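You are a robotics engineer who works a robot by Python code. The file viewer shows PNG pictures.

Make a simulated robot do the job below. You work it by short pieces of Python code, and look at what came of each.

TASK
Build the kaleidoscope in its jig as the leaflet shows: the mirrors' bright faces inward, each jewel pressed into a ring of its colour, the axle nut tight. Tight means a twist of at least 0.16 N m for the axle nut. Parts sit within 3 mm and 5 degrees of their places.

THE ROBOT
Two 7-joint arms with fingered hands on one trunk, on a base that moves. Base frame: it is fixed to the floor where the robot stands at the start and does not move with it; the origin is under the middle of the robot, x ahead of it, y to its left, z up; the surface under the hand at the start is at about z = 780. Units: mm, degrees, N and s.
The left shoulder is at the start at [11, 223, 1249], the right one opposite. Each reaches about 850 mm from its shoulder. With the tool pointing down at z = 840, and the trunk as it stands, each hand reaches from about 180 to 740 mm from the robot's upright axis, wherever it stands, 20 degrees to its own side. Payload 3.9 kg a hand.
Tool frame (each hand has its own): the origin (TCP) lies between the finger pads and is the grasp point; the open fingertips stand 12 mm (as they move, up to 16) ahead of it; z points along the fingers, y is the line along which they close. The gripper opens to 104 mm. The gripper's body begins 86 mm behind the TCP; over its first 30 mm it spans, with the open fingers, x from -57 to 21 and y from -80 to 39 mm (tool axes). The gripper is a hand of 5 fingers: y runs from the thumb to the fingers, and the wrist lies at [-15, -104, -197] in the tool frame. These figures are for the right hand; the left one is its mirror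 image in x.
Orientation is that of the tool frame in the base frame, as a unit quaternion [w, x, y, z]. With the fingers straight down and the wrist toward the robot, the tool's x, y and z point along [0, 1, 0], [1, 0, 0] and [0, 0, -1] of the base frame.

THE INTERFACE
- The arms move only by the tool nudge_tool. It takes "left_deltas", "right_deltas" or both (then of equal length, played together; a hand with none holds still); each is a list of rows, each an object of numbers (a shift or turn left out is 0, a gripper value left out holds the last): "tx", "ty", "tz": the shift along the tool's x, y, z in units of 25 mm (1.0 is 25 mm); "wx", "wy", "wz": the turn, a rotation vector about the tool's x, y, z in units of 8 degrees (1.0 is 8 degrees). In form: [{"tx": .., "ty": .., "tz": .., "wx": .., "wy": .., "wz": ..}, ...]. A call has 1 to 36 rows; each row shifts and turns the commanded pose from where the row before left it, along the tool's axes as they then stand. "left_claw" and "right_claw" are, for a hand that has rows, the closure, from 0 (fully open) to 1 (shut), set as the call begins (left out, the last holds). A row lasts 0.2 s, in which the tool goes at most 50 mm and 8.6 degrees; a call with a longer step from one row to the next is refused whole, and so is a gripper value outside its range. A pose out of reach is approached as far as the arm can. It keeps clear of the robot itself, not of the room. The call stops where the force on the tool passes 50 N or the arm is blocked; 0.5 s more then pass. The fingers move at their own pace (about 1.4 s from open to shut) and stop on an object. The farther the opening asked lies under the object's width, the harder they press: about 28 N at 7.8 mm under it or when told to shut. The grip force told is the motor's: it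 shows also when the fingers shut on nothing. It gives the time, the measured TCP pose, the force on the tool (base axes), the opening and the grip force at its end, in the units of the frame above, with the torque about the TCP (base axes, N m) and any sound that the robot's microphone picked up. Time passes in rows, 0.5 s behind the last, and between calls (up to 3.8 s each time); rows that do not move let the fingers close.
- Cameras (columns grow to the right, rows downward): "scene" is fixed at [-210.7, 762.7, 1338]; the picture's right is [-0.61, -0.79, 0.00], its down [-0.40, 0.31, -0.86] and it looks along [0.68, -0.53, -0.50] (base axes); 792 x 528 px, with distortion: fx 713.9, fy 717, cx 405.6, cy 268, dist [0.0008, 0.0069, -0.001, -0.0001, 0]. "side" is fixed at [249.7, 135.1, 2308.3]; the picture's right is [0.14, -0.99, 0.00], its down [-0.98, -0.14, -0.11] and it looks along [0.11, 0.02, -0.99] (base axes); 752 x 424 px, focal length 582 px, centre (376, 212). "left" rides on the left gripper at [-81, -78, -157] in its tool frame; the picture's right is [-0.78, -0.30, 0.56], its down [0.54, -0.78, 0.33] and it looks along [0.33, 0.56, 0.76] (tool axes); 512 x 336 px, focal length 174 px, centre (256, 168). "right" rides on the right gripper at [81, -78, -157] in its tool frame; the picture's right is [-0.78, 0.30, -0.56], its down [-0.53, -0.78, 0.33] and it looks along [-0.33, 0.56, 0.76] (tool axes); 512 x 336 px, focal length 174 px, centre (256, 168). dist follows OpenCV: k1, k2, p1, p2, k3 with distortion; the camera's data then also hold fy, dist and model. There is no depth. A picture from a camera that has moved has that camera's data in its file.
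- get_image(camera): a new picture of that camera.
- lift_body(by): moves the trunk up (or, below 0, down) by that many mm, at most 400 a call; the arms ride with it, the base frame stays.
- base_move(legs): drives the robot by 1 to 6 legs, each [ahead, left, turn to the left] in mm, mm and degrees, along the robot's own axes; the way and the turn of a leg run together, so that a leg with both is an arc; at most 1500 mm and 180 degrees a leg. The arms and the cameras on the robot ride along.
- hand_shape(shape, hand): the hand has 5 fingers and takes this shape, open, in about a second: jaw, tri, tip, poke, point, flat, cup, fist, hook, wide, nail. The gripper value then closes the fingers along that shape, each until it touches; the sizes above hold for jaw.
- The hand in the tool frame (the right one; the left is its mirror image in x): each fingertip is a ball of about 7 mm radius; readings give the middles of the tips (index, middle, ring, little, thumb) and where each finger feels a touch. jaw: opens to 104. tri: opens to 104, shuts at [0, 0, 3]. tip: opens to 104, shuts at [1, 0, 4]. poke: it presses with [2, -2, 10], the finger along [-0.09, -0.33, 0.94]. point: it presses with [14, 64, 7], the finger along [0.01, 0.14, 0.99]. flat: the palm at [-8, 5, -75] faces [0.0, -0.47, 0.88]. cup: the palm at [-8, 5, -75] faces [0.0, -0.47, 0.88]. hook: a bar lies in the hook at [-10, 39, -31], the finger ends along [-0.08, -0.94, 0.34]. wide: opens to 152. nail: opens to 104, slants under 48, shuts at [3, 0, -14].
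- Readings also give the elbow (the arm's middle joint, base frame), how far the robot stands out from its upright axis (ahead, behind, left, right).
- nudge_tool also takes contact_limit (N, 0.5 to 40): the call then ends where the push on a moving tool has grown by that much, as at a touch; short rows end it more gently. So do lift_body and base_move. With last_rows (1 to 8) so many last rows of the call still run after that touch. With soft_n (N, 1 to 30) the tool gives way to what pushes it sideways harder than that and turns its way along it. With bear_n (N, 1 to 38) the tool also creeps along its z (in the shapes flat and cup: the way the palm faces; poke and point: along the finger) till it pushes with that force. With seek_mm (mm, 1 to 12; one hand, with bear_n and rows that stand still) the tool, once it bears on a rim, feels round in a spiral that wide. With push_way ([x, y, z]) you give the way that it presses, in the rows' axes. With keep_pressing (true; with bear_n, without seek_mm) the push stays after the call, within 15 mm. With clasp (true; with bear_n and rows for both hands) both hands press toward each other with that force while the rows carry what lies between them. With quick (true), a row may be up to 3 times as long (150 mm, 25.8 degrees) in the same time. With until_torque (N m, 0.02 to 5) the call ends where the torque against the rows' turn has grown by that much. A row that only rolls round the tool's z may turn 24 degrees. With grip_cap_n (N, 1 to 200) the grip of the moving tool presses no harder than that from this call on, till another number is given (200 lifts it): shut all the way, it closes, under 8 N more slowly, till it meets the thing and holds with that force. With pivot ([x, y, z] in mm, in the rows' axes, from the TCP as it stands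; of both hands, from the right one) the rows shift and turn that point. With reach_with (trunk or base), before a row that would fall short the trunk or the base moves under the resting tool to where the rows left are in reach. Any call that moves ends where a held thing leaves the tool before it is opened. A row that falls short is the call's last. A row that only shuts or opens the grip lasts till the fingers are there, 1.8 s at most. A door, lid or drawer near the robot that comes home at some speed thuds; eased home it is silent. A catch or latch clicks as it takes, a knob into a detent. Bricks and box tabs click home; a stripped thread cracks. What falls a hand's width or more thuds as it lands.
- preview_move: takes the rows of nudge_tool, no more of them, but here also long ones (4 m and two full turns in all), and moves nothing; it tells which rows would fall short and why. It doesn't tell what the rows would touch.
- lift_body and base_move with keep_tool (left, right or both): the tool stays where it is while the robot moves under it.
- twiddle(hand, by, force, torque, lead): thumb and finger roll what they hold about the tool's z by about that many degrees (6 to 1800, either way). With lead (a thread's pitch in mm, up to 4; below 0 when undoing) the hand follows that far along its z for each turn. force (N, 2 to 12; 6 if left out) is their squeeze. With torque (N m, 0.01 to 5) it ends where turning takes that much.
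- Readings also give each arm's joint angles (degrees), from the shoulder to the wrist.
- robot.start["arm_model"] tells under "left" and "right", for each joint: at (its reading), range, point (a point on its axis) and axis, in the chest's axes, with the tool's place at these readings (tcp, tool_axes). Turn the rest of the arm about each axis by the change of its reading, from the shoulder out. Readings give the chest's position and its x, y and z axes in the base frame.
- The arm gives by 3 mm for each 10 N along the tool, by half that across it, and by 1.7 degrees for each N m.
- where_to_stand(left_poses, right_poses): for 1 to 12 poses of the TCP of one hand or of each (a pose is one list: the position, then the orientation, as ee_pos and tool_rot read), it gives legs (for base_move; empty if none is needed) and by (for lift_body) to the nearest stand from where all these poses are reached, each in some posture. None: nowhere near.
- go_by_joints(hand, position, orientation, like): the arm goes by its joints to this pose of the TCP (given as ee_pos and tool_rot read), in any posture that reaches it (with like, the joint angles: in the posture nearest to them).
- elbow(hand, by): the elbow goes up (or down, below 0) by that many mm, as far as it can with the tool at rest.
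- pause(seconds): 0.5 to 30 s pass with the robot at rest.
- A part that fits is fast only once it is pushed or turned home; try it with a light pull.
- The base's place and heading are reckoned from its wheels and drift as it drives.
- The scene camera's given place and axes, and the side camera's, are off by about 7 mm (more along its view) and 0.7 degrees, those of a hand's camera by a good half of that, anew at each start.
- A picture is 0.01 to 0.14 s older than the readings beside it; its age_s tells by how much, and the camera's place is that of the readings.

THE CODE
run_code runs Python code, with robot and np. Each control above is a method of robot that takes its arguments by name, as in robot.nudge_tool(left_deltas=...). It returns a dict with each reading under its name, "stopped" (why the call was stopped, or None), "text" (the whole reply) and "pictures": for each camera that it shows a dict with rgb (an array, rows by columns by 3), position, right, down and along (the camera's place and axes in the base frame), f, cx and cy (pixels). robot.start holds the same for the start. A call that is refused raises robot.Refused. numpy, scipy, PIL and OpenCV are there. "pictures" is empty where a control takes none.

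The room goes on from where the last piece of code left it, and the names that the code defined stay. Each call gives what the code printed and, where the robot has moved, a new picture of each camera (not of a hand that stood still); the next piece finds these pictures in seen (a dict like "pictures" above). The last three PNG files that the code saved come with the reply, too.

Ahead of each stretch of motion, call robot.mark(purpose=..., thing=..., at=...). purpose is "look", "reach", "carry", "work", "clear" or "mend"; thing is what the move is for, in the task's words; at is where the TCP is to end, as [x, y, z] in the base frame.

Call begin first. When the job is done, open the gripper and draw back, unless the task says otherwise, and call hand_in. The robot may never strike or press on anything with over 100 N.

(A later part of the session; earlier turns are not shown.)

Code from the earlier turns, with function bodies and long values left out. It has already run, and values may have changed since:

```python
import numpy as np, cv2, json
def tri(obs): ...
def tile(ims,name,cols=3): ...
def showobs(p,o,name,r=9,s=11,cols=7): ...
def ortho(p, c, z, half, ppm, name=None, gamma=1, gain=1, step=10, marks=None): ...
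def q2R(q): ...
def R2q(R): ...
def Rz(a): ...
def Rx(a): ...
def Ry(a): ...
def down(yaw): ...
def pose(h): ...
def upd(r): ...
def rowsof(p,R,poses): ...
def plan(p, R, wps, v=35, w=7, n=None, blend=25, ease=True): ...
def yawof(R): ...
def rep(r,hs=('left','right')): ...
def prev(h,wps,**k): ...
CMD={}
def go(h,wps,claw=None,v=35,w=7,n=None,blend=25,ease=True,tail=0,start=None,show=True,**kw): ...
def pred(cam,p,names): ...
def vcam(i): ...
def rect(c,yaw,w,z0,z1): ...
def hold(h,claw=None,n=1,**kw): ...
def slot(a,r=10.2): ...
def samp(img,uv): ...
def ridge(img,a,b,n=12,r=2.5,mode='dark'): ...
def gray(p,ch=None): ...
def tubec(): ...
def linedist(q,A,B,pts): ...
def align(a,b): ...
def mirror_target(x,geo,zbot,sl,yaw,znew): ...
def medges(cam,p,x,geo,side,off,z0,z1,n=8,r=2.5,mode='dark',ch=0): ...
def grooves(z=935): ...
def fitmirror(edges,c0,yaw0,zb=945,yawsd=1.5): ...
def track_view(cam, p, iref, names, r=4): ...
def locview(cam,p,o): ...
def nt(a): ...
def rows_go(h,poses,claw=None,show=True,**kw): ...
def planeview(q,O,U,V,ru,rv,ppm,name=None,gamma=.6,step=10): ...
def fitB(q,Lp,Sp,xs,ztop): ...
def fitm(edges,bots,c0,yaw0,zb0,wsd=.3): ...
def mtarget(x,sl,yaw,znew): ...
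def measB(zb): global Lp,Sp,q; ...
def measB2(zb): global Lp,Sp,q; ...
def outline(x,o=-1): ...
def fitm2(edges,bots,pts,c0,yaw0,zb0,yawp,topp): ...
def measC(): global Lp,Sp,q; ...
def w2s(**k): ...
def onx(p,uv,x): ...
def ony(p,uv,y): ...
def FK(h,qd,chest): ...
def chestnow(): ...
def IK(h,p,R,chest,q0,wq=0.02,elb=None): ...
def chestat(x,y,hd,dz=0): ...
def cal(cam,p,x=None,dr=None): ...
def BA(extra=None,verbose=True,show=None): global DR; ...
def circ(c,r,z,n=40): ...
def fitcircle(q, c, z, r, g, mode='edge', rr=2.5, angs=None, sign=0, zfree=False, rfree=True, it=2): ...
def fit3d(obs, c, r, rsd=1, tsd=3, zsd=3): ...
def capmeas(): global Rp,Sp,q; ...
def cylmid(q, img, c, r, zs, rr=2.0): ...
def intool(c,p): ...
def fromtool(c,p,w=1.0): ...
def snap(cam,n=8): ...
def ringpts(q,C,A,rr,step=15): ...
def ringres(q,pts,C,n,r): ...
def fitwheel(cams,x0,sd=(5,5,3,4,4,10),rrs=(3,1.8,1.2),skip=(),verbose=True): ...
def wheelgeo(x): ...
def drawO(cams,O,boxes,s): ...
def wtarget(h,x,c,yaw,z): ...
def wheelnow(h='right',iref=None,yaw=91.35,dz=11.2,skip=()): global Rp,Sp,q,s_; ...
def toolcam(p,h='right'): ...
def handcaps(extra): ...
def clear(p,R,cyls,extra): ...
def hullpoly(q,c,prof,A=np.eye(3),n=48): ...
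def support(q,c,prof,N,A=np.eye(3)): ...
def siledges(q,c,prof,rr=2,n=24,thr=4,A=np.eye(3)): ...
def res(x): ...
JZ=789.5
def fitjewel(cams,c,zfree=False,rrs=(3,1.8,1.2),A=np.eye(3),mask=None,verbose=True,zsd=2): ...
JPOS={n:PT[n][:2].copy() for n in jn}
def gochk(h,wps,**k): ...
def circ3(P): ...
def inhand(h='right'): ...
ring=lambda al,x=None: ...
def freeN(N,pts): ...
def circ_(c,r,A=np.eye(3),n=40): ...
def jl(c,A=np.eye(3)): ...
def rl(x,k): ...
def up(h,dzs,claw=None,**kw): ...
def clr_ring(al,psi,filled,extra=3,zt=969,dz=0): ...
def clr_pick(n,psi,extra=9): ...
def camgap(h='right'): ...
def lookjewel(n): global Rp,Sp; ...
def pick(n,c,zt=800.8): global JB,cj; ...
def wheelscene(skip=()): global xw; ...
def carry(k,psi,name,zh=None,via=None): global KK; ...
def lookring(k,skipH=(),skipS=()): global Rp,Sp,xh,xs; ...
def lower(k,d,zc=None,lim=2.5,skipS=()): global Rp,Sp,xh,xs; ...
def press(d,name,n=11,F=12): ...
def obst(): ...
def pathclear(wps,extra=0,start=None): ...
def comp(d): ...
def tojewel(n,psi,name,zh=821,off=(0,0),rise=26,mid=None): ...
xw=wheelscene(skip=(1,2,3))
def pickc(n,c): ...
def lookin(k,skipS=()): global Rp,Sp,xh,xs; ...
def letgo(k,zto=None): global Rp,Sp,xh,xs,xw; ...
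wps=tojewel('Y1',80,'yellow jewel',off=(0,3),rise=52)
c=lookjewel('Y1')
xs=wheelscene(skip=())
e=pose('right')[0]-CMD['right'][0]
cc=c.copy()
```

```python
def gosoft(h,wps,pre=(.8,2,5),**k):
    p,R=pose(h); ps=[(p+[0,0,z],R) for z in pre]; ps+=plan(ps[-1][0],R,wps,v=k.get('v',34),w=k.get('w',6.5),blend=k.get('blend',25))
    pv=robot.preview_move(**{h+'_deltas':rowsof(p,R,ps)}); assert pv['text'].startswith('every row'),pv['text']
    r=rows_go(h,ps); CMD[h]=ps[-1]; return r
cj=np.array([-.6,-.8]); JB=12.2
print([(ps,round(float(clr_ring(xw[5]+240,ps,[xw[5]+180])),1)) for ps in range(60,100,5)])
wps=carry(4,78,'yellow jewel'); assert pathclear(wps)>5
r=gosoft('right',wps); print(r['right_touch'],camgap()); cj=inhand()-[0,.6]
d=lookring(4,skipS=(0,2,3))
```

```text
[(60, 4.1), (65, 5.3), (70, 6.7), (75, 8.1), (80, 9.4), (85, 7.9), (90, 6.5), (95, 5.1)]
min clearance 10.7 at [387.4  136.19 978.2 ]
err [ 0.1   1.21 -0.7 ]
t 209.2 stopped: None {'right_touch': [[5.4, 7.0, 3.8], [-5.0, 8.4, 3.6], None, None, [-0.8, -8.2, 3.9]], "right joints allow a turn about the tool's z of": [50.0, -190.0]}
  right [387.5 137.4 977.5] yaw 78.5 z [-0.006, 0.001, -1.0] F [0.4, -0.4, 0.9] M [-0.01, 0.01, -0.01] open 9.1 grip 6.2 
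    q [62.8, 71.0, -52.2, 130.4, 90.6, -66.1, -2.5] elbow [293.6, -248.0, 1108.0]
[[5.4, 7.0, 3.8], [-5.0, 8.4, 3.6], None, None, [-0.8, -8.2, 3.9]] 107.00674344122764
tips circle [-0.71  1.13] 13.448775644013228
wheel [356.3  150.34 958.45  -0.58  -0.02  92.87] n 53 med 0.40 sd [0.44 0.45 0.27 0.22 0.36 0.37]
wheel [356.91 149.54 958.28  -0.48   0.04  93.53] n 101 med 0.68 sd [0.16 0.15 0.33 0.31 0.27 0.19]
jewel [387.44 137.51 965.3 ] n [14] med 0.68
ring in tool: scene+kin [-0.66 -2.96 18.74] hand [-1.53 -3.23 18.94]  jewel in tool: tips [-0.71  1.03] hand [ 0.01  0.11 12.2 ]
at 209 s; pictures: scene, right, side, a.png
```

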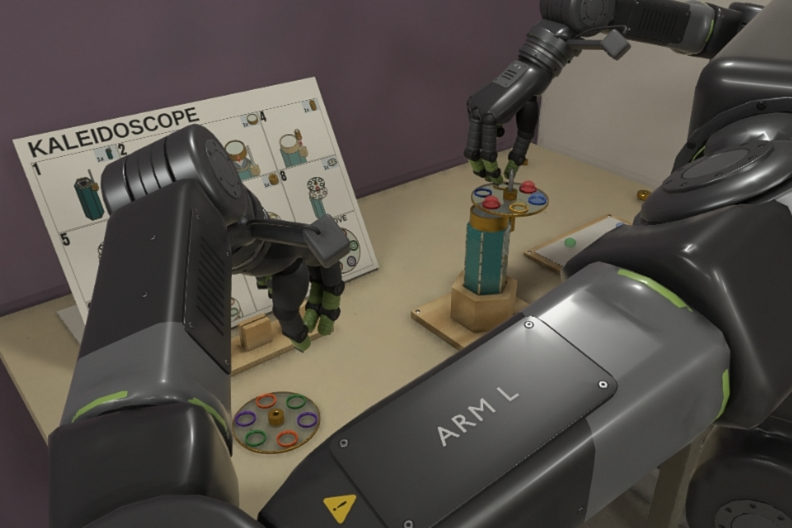

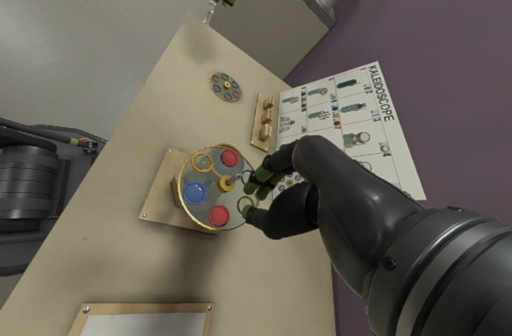

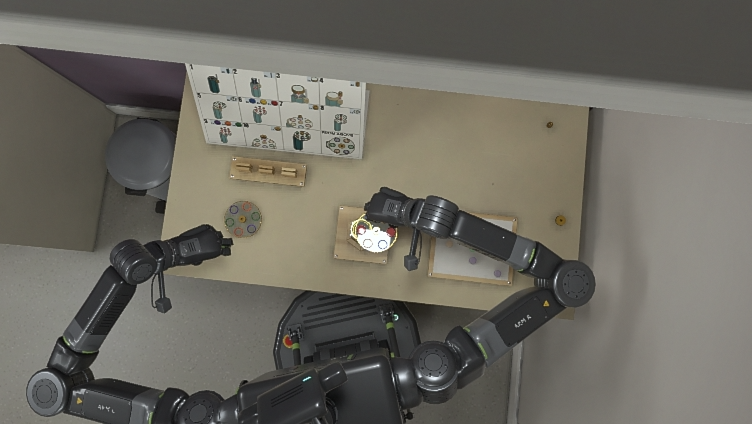

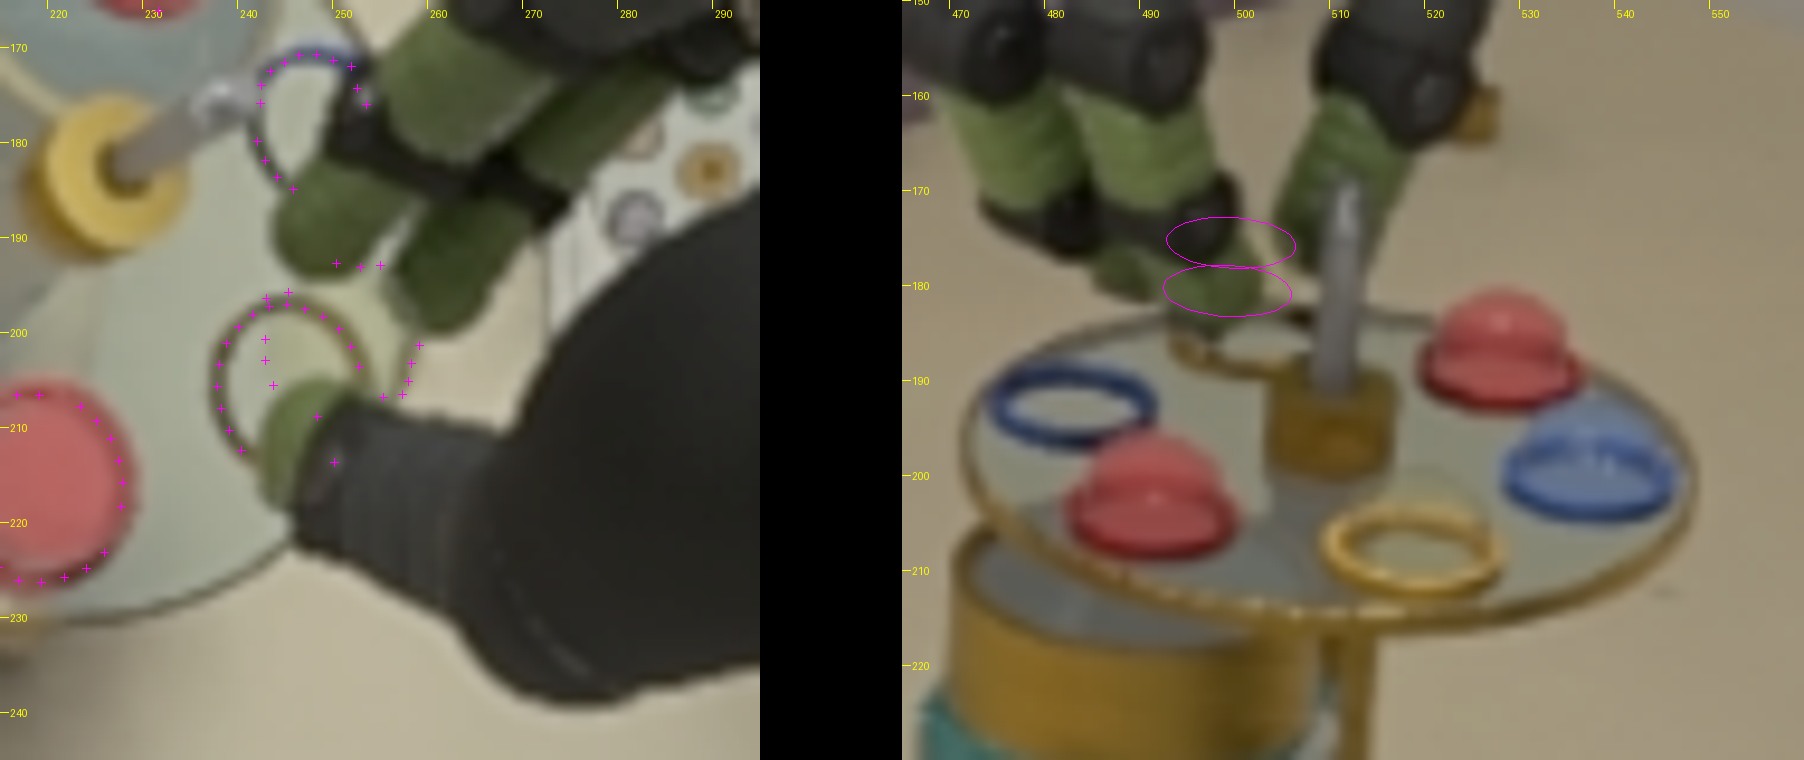

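```python
xw[5]=93.3
lower(4,comp([-.8,-3.2]))
```

```text
shift [-0.7  -2.36]
211.1 stopped in row 6 (right hand): the force on the tool changed by as much as was asked; the commanded pose now lies on the row's line, as far along as the tool got [389.3 134.4 968.6] want [387.72 134.95] F [-0.2, 0.0, 1.6] [[4.9, 6.3, 3.6], [-6.1, 7.8, 5.4], None, None, [-1.0, -8.0, 4.3]] None
wheel [357.04 149.33 958.45   3.61  -0.38  93.43] n 103 med 0.53 sd [0.21 0.23 0.51 0.45 0.39 0.21]
ring in tool: kin [ 1.72  0.35 12.23] hand [ 0.79 -0.91 12.24] jewel [-0.71  1.03] 12.2
at 211 s; pictures: scene, right, side, a.png
```

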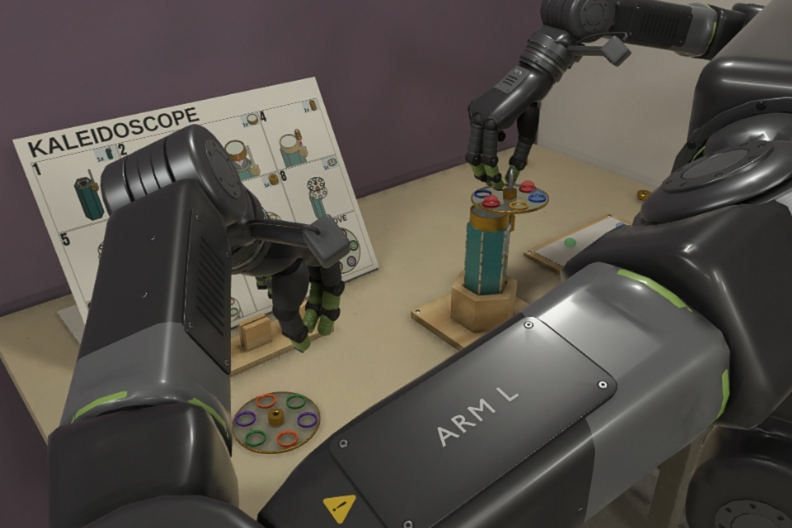

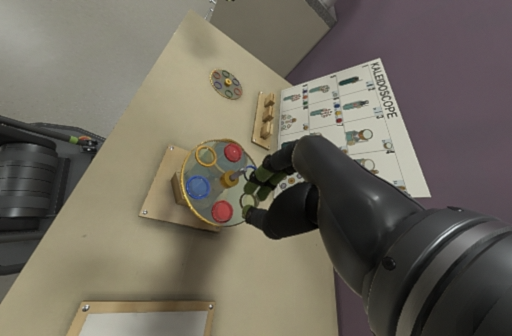

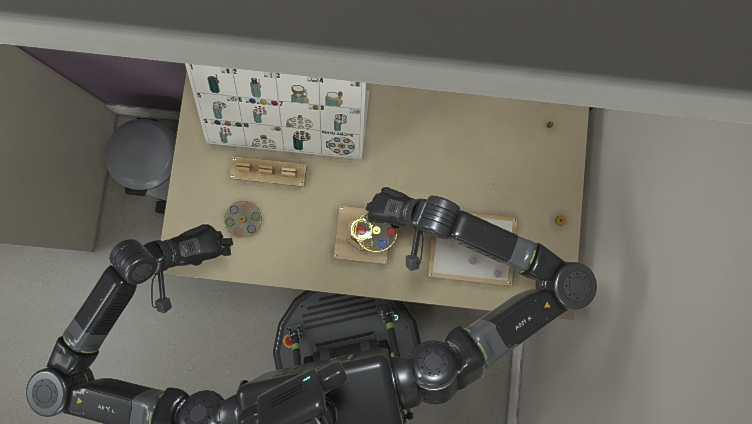

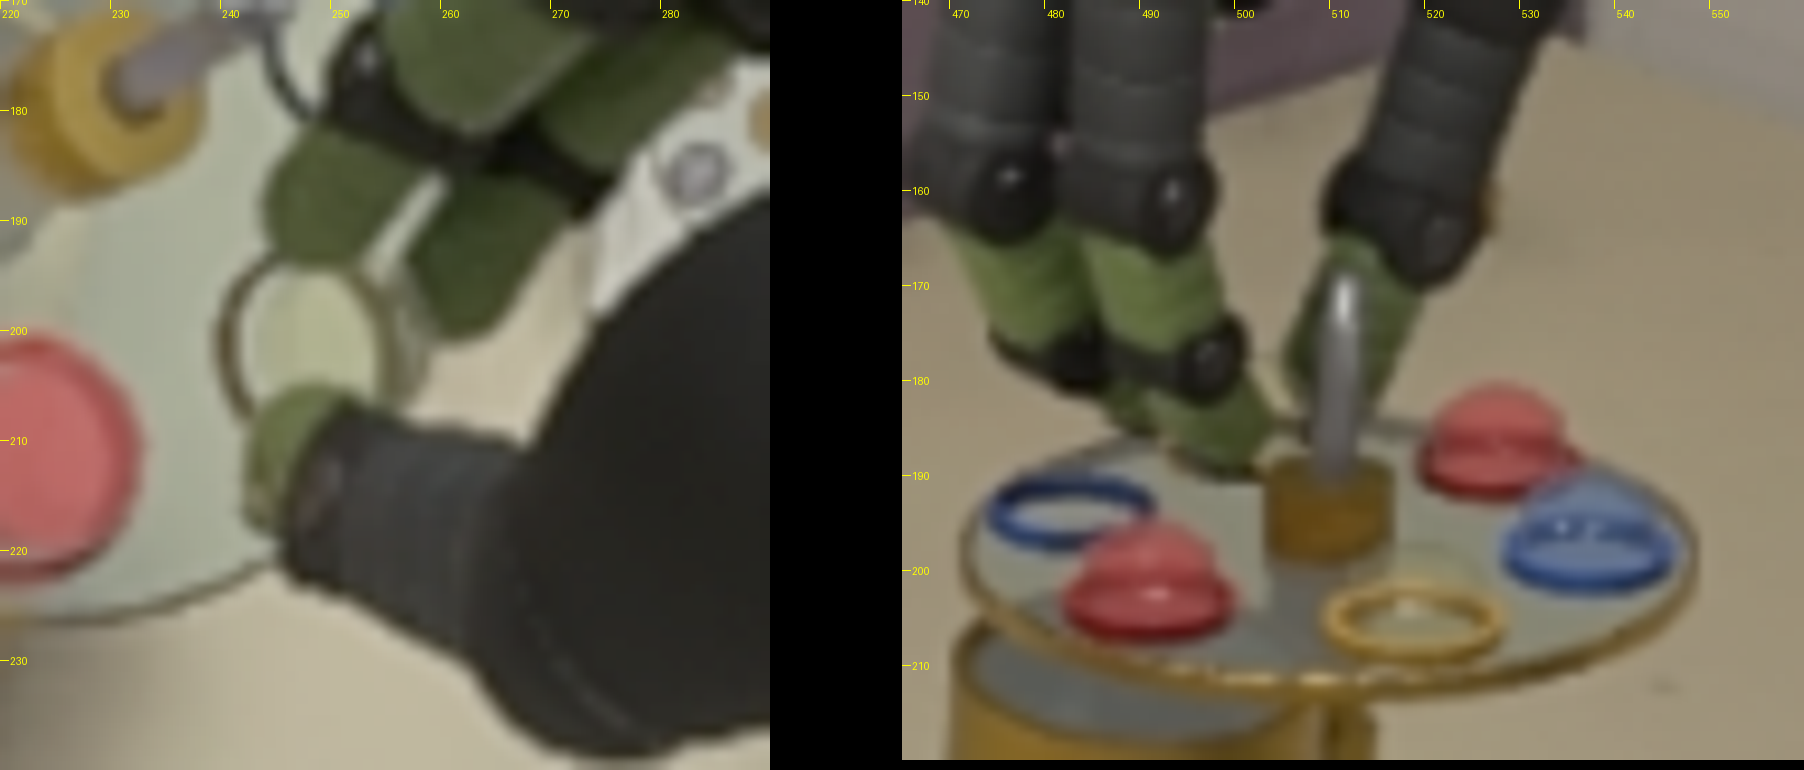

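```python
d=letgo(4)
```

```text
t 213.0 None [389.5 133.4 983.3] F [-1.0, 0.1, 0.5] open 16.7 touch None heard None
wheel [357.95 149.76 958.23  -0.98   0.02  94.05] n 112 med 0.58 sd [0.16 0.17 0.37 0.55 0.34 0.22]
ring in tool: kin [ 1.84  1.63 24.91] hand [ 0.14  1.02 24.53]
at 213 s; pictures: scene, right, side, a.png
```

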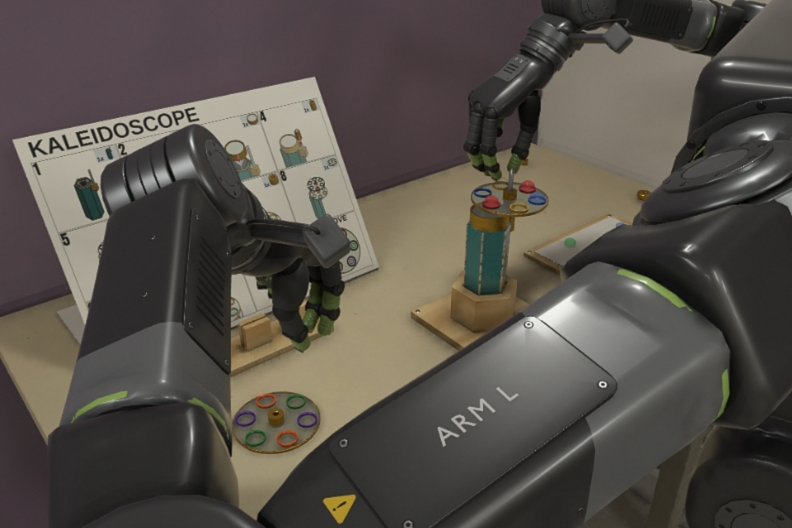

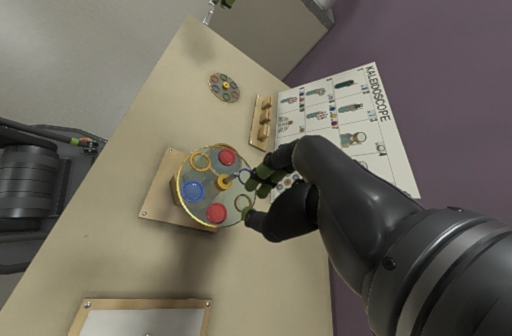

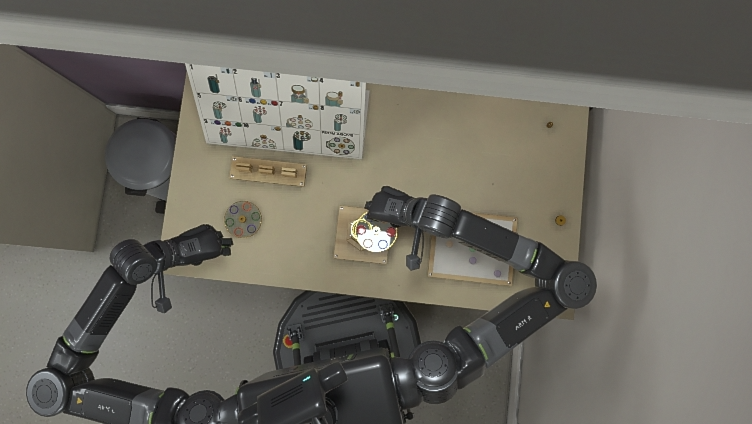

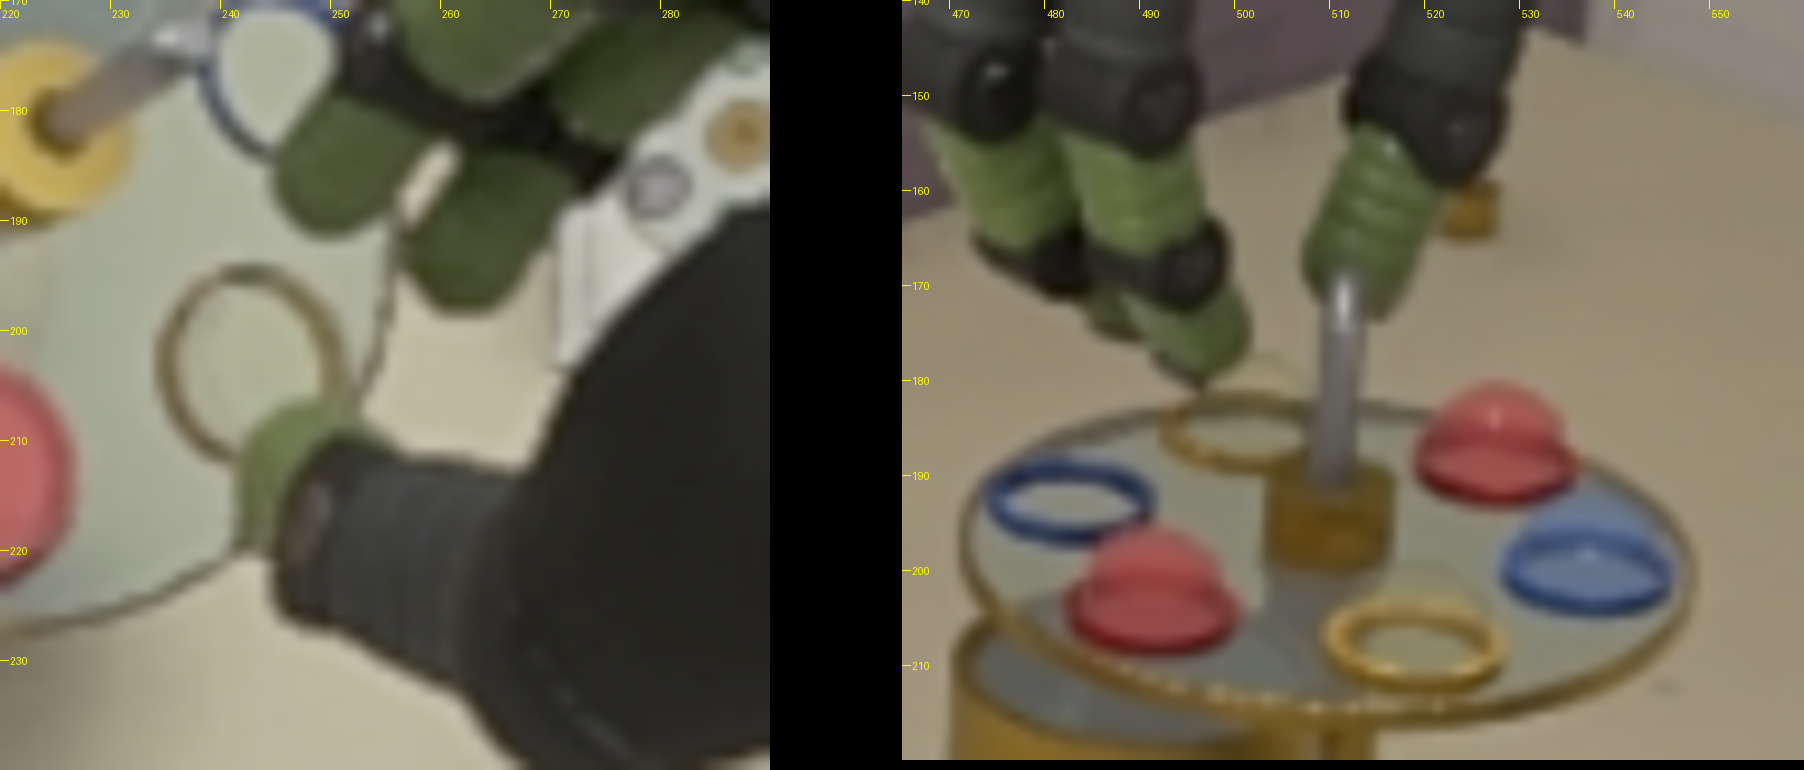

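```python
r=press([0,.8],'yellow jewel')
```

```text
215.4 None [387.5 134.4 973.7] F [1.3, -2.2, 12.1] [None, [-4.9, -0.4, 6.3], None, None, None] [[9.0, 2.2, 4.2], [-8.2, 2.4, 2.0], [-25.0, -5.5, -61.3], [-35.7, -7.0, -65.6], [-0.1, -5.5, 2.3]] HEARD snap
at 215 s; pictures: scene, right, side, a.png
```

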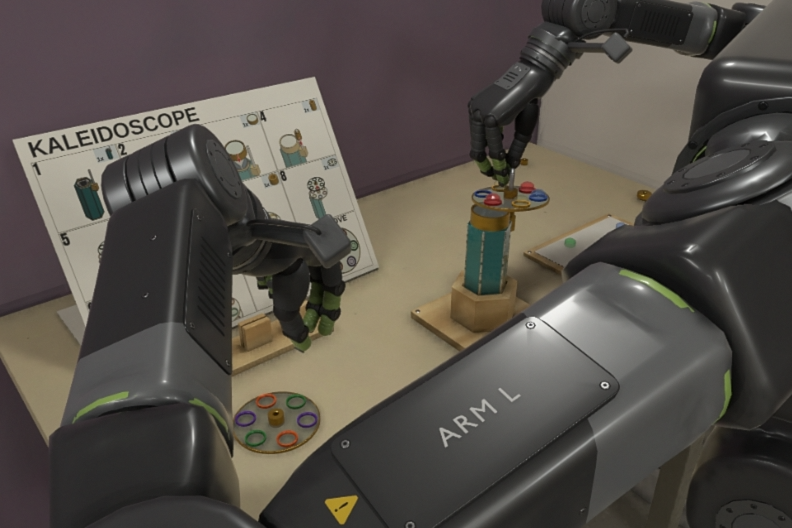

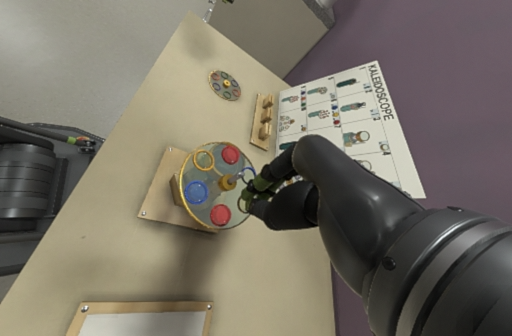

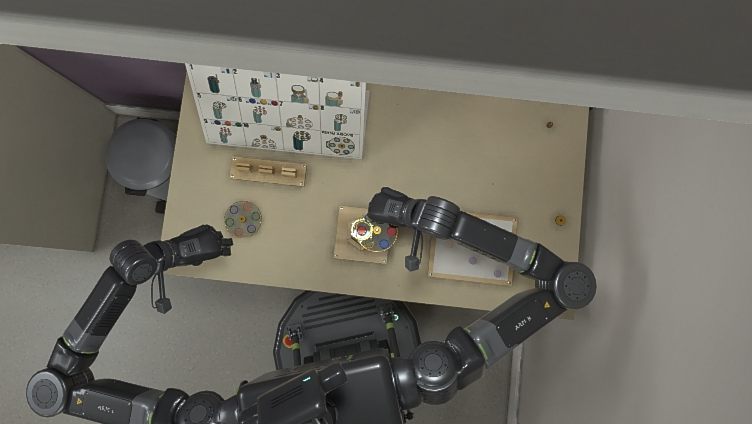

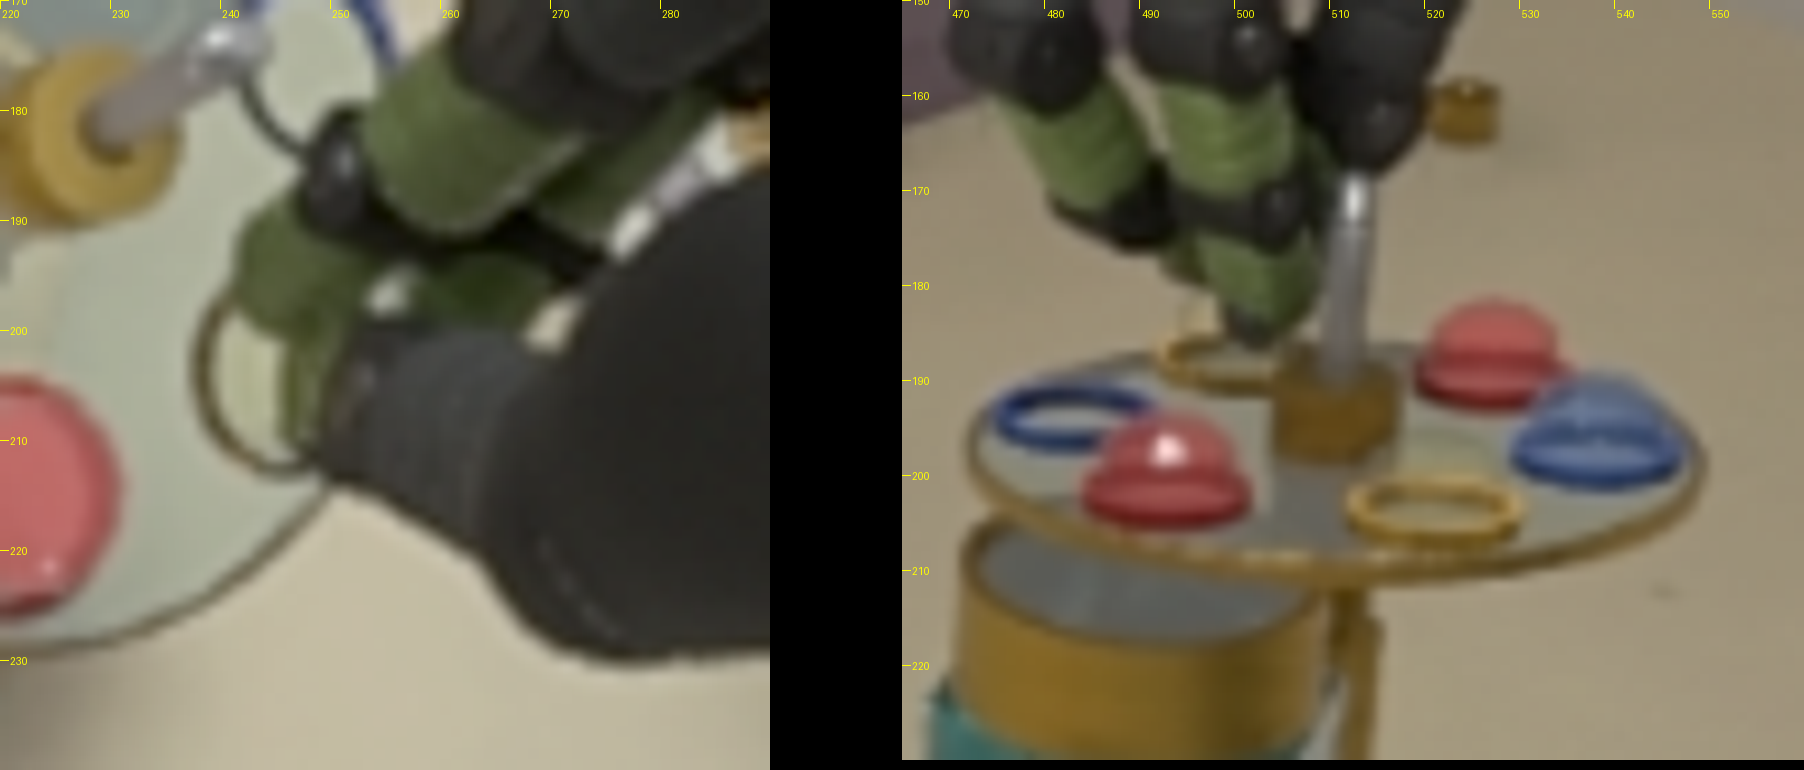

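```python
xw[5]=96
print([ (ps,round(float(clr_pick('B1',ps,5.5)),1)) for ps in range(50,100,10)])
wps=tojewel('B1',66,'blue jewel',off=(3,-2),rise=28)
assert pathclear(wps,extra=5.5)>4
FILLED=[3,2,1,0,4]
r=gochk('right',wps,claw=.81,v=34,w=6.5,blend=20)
c=lookjewel('B1'); xs=wheelscene(skip=()); xw[5]=xs[5]
```

```text
[(50, 11.9), (60, 8.5), (70, 5.1), (80, 1.9), (90, -0.4)]
min clearance 8.0 at [387.7  134.27 975.55]
rows 15 err [-0.52  0.04 -5.9 ] rot err [ 0.07  0.34 -0.24]
t 219.3 stopped: None {"right joints allow a turn about the tool's z of": [80.0, -140.0]}
  right [ 400.8 -174.2  815.1] yaw 65.8 z [-0.006, 0.001, -1.0] F [-0.2, 0.2, 0.2] M [0.01, -0.04, -0.05] open 19.6 grip 0.0 
    q [59.3, 106.3, -93.9, 103.2, 140.1, -37.6, -85.4] elbow [135.4, -323.3, 1196.8]
jewel [ 401.82 -176.    789.5 ] n [22] med 0.31
map [ 400.87 -175.02] in tool [-1.82 -1.19 25.59] map in tool [-0.55 -0.69 25.6 ]
wheel [356.33 150.52 958.42  -0.14  -0.03  96.72] n 114 med 0.56 sd [0.26 0.28 0.16 0.18 0.18 0.35]
at 219 s; pictures: scene, right, side, a.png
```

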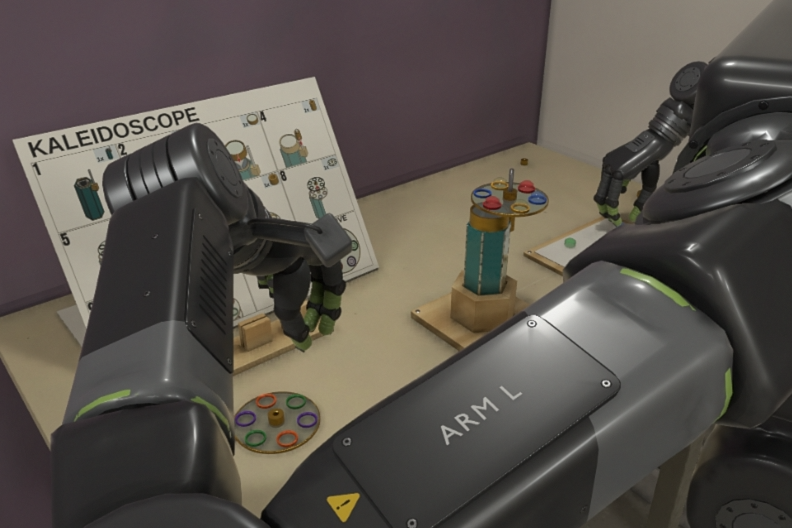

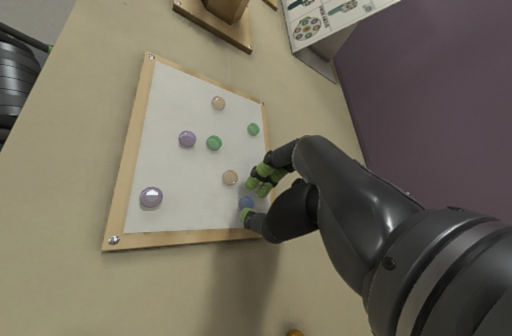

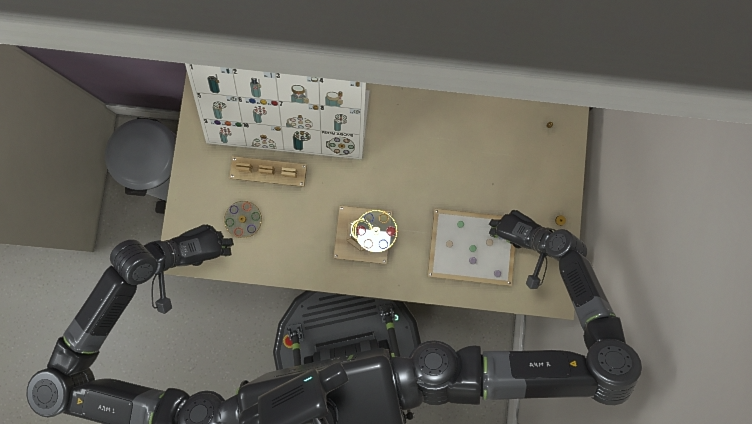

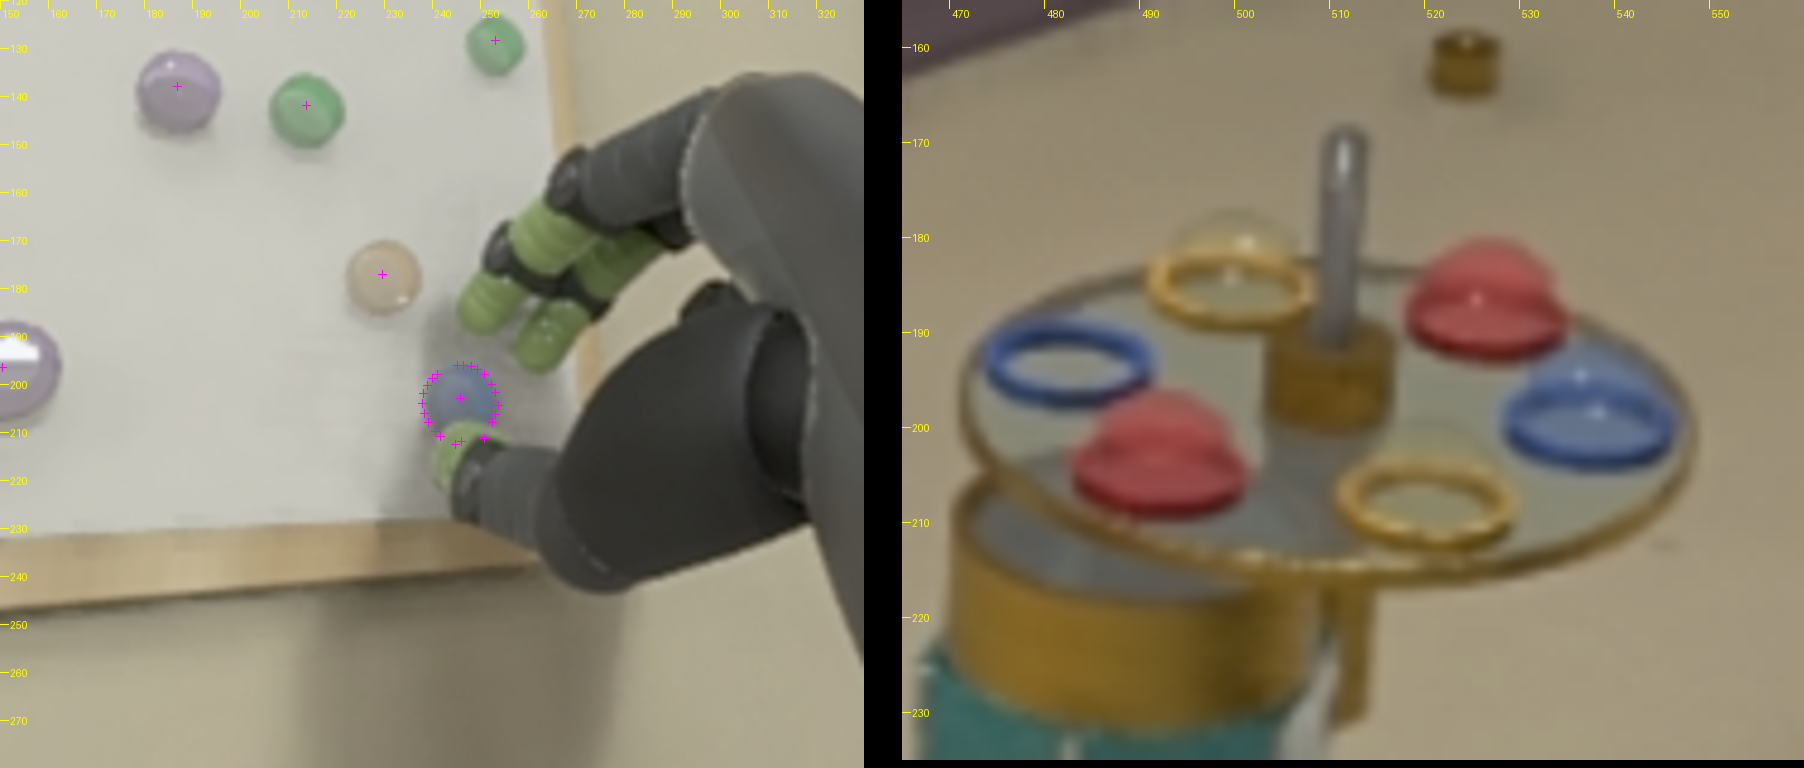

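```python
cc=(c*2+np.r_[JPOS['B1'],JZ])/3
r=pick('B1',cc,zt=801.2)
```

```text
220.6 None [ 401.4 -174.5  802.6] want [ 401.96 -174.89] F [0.1, 0.8, -0.2]
t 221.5 stopped: None {'left_mean force': [0.01, 0.0, 0.21], 'right_mean force': [0.18, -0.13, 0.3], 'right_touch': [[6.4, 6.2, 4.3], [-5.9, 6.5, 3.9], None, None, [1.3, -9.0, 4.9]], "right joints allow a turn about the tool's z of": [70.0, -140.0]}
  right [ 401.3 -174.4  802.9] yaw 65.8 z [-0.006, 0.001, -1.0] F [-0.2, -0.4, 1.0] M [0.01, 0.01, 0.0] open 9.5 grip 5.0 
    q [59.5, 104.7, -95.8, 101.8, 141.3, -36.3, -87.3] elbow [142.5, -324.4, 1192.4]
  tips [[9.3, 10.8, 4.2], [-8.8, 12.1, 4.3], [-25.1, -6.4, -56.3], [-36.1, -8.0, -63.0], [-0.8, -14.9, 3.2]]
tips circle [-0.58 -0.15] 14.751018459490512
JB 13.399999999999977
jewel [ 401.47 -176.89  789.5 ] n [21] med 0.76
in tool [-1.26 -2.19 13.4 ]
at 222 s; pictures: scene, right, side, a.png
```

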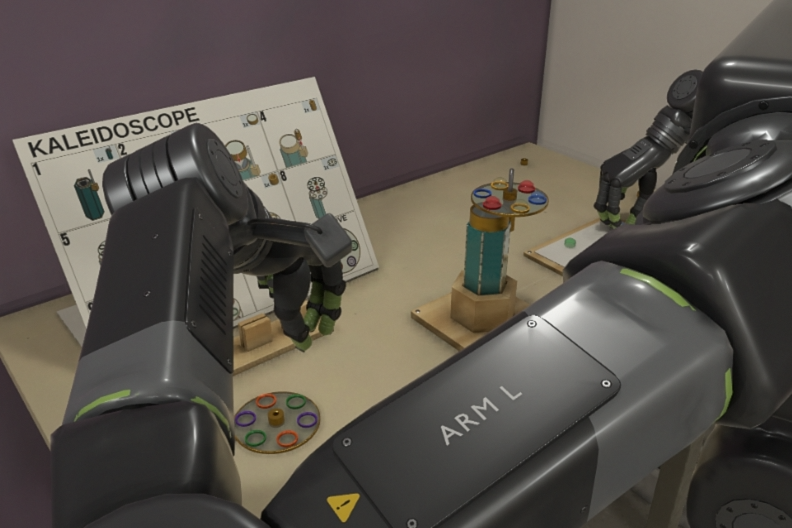

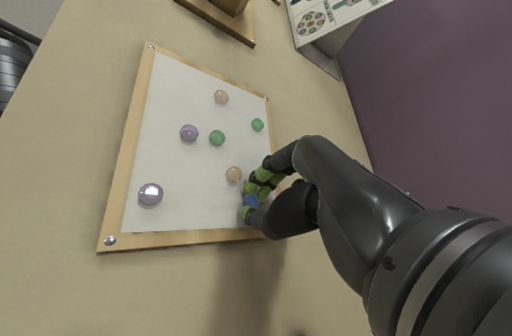

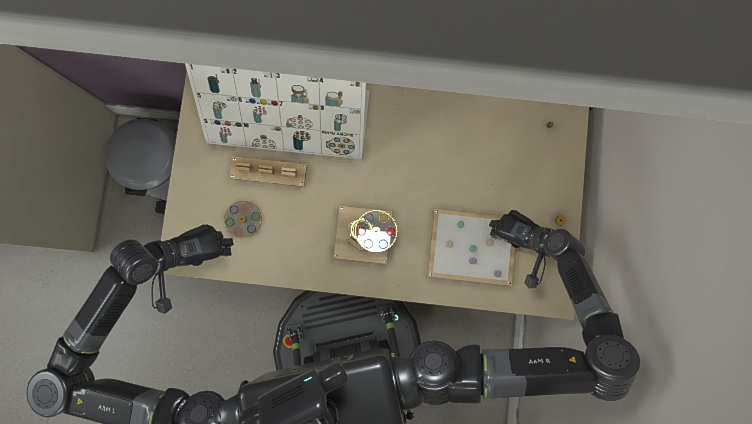

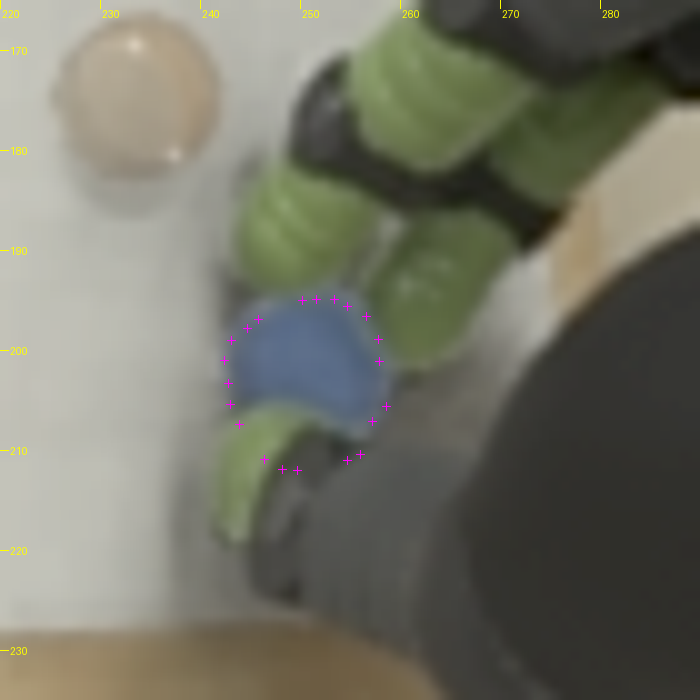

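```python
cj=np.array([-.3,-.3]); JB=12.6
print([(ps,round(float(clr_ring(xw[5]+300,ps,[xw[5]+240,xw[5]])),1)) for ps in range(56,82,3)])
wps=carry(5,68,'blue jewel',via=lambda tg,Rt,Rm:[(np.r_[tg[0]+16,70,tg[2]+20],Rm),(tg+[8,-4,17],Rt)]); assert pathclear(wps)>4
r=gosoft('right',wps); print(r['right_touch'],camgap()); cj=inhand()-[0,.8]
d=lookring(5,skipS=(0,2,3))
```

```text
[(56, -0.5), (59, 0.9), (62, 2.2), (65, 3.6), (68, 4.6), (71, 3.9), (74, 3.2), (77, 2.6), (80, 2.1)]
min clearance 6.9 at [384.29 172.02 978.6 ]
err [-0.59 -0.72 -1.2 ]
t 226.7 stopped: None {'right_touch': [[6.6, 6.1, 5.2], [-5.3, 6.8, 4.9], None, None, [1.1, -8.8, 6.0]], "right joints allow a turn about the tool's z of": [130.0, -200.0]}
  right [383.7 171.3 977.4] yaw 68.1 z [0.007, 0.003, -1.0] F [-0.1, 0.0, -1.1] M [0.0, 0.01, -0.06] open 7.9 grip 4.3 
    q [62.8, 63.1, -51.1, 134.4, 76.6, -71.9, 18.3] elbow [319.8, -221.0, 1084.2]
[[6.6, 6.1, 5.2], [-5.3, 6.8, 4.9], None, None, [1.1, -8.8, 6.0]] 101.22254583763645
tips circle [-0.21  0.22] 13.923203158847473
wheel [356.34 150.43 958.46  -0.15   0.42  95.21] n 43 med 0.36 sd [0.44 0.46 0.27 0.25 0.43 0.36]
wheel [356.83 150.05 959.21  -0.26   0.56  96.33] n 118 med 0.62 sd [0.15 0.07 0.33 0.29 0.3  0.13]
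jewel [382.45 172.09 964.8 ] n [17] med 0.85
ring in tool: scene+kin [-1.31 -0.28 19.02] hand [-1.34 -0.08 18.27]  jewel in tool: tips [-0.21 -0.08] hand [ 1.52  0.2  12.59]
at 227 s; pictures: scene, right, side, a.png
```

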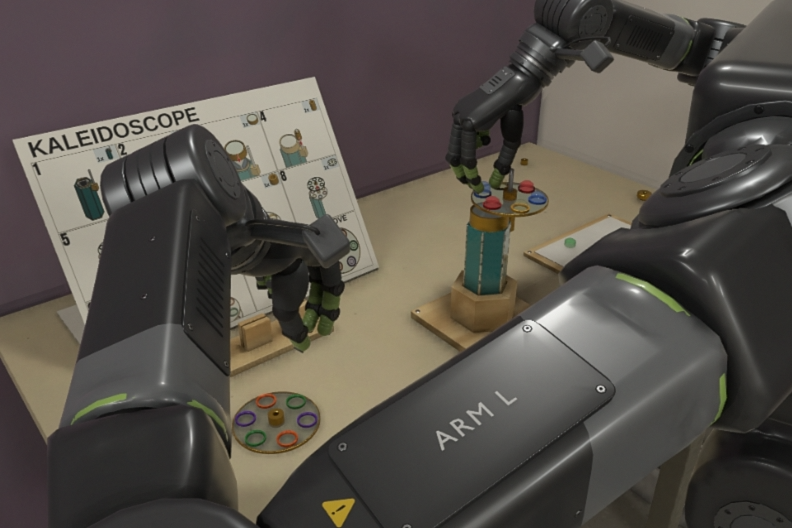

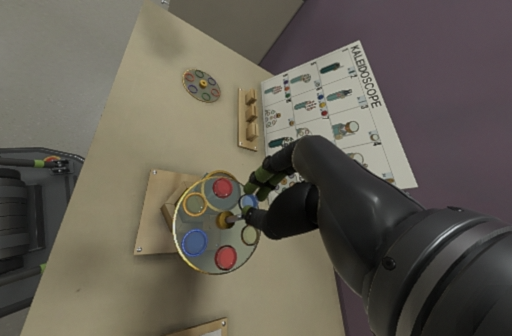

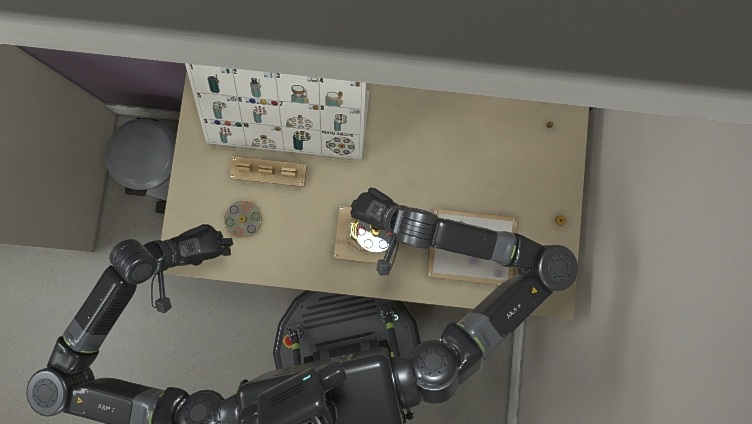

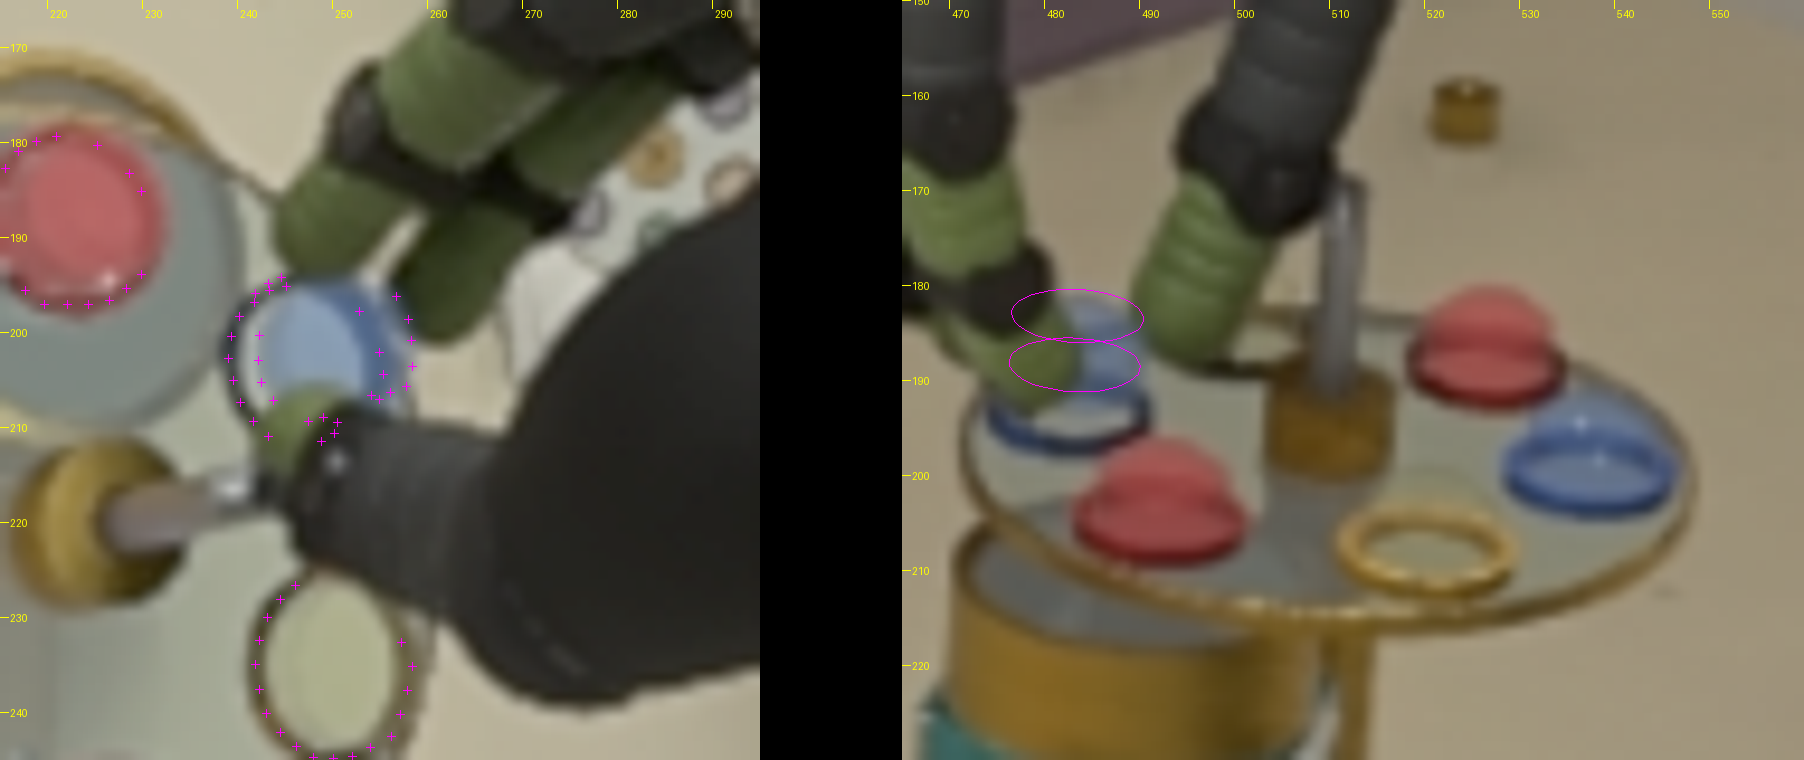

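```python
xw[5]=96.3
lower(5,comp([-1.4,.3]))
```

```text
shift [-1.2  -0.32]
228.5 stopped in row 6 (right hand): the force on the tool changed by as much as was asked; the commanded pose now lies on the row's line, as far along as the tool got [385.1 171.9 969.9] want [384.69 170.55] F [0.1, 0.1, 0.7] [[6.2, 5.1, 6.1], [-5.9, 8.1, 7.5], None, None, [0.6, -8.3, 5.0]] snap
wheel [356.62 149.73 959.31   2.56   2.96  96.23] n 115 med 0.68 sd [0.17 0.07 0.37 0.43 0.38 0.17]
ring in tool: kin [ 0.37 -0.8  13.52] hand [-0.22 -1.61 12.91] jewel [-0.21 -0.08] 12.6
at 229 s; pictures: scene, right, side, a.png
```

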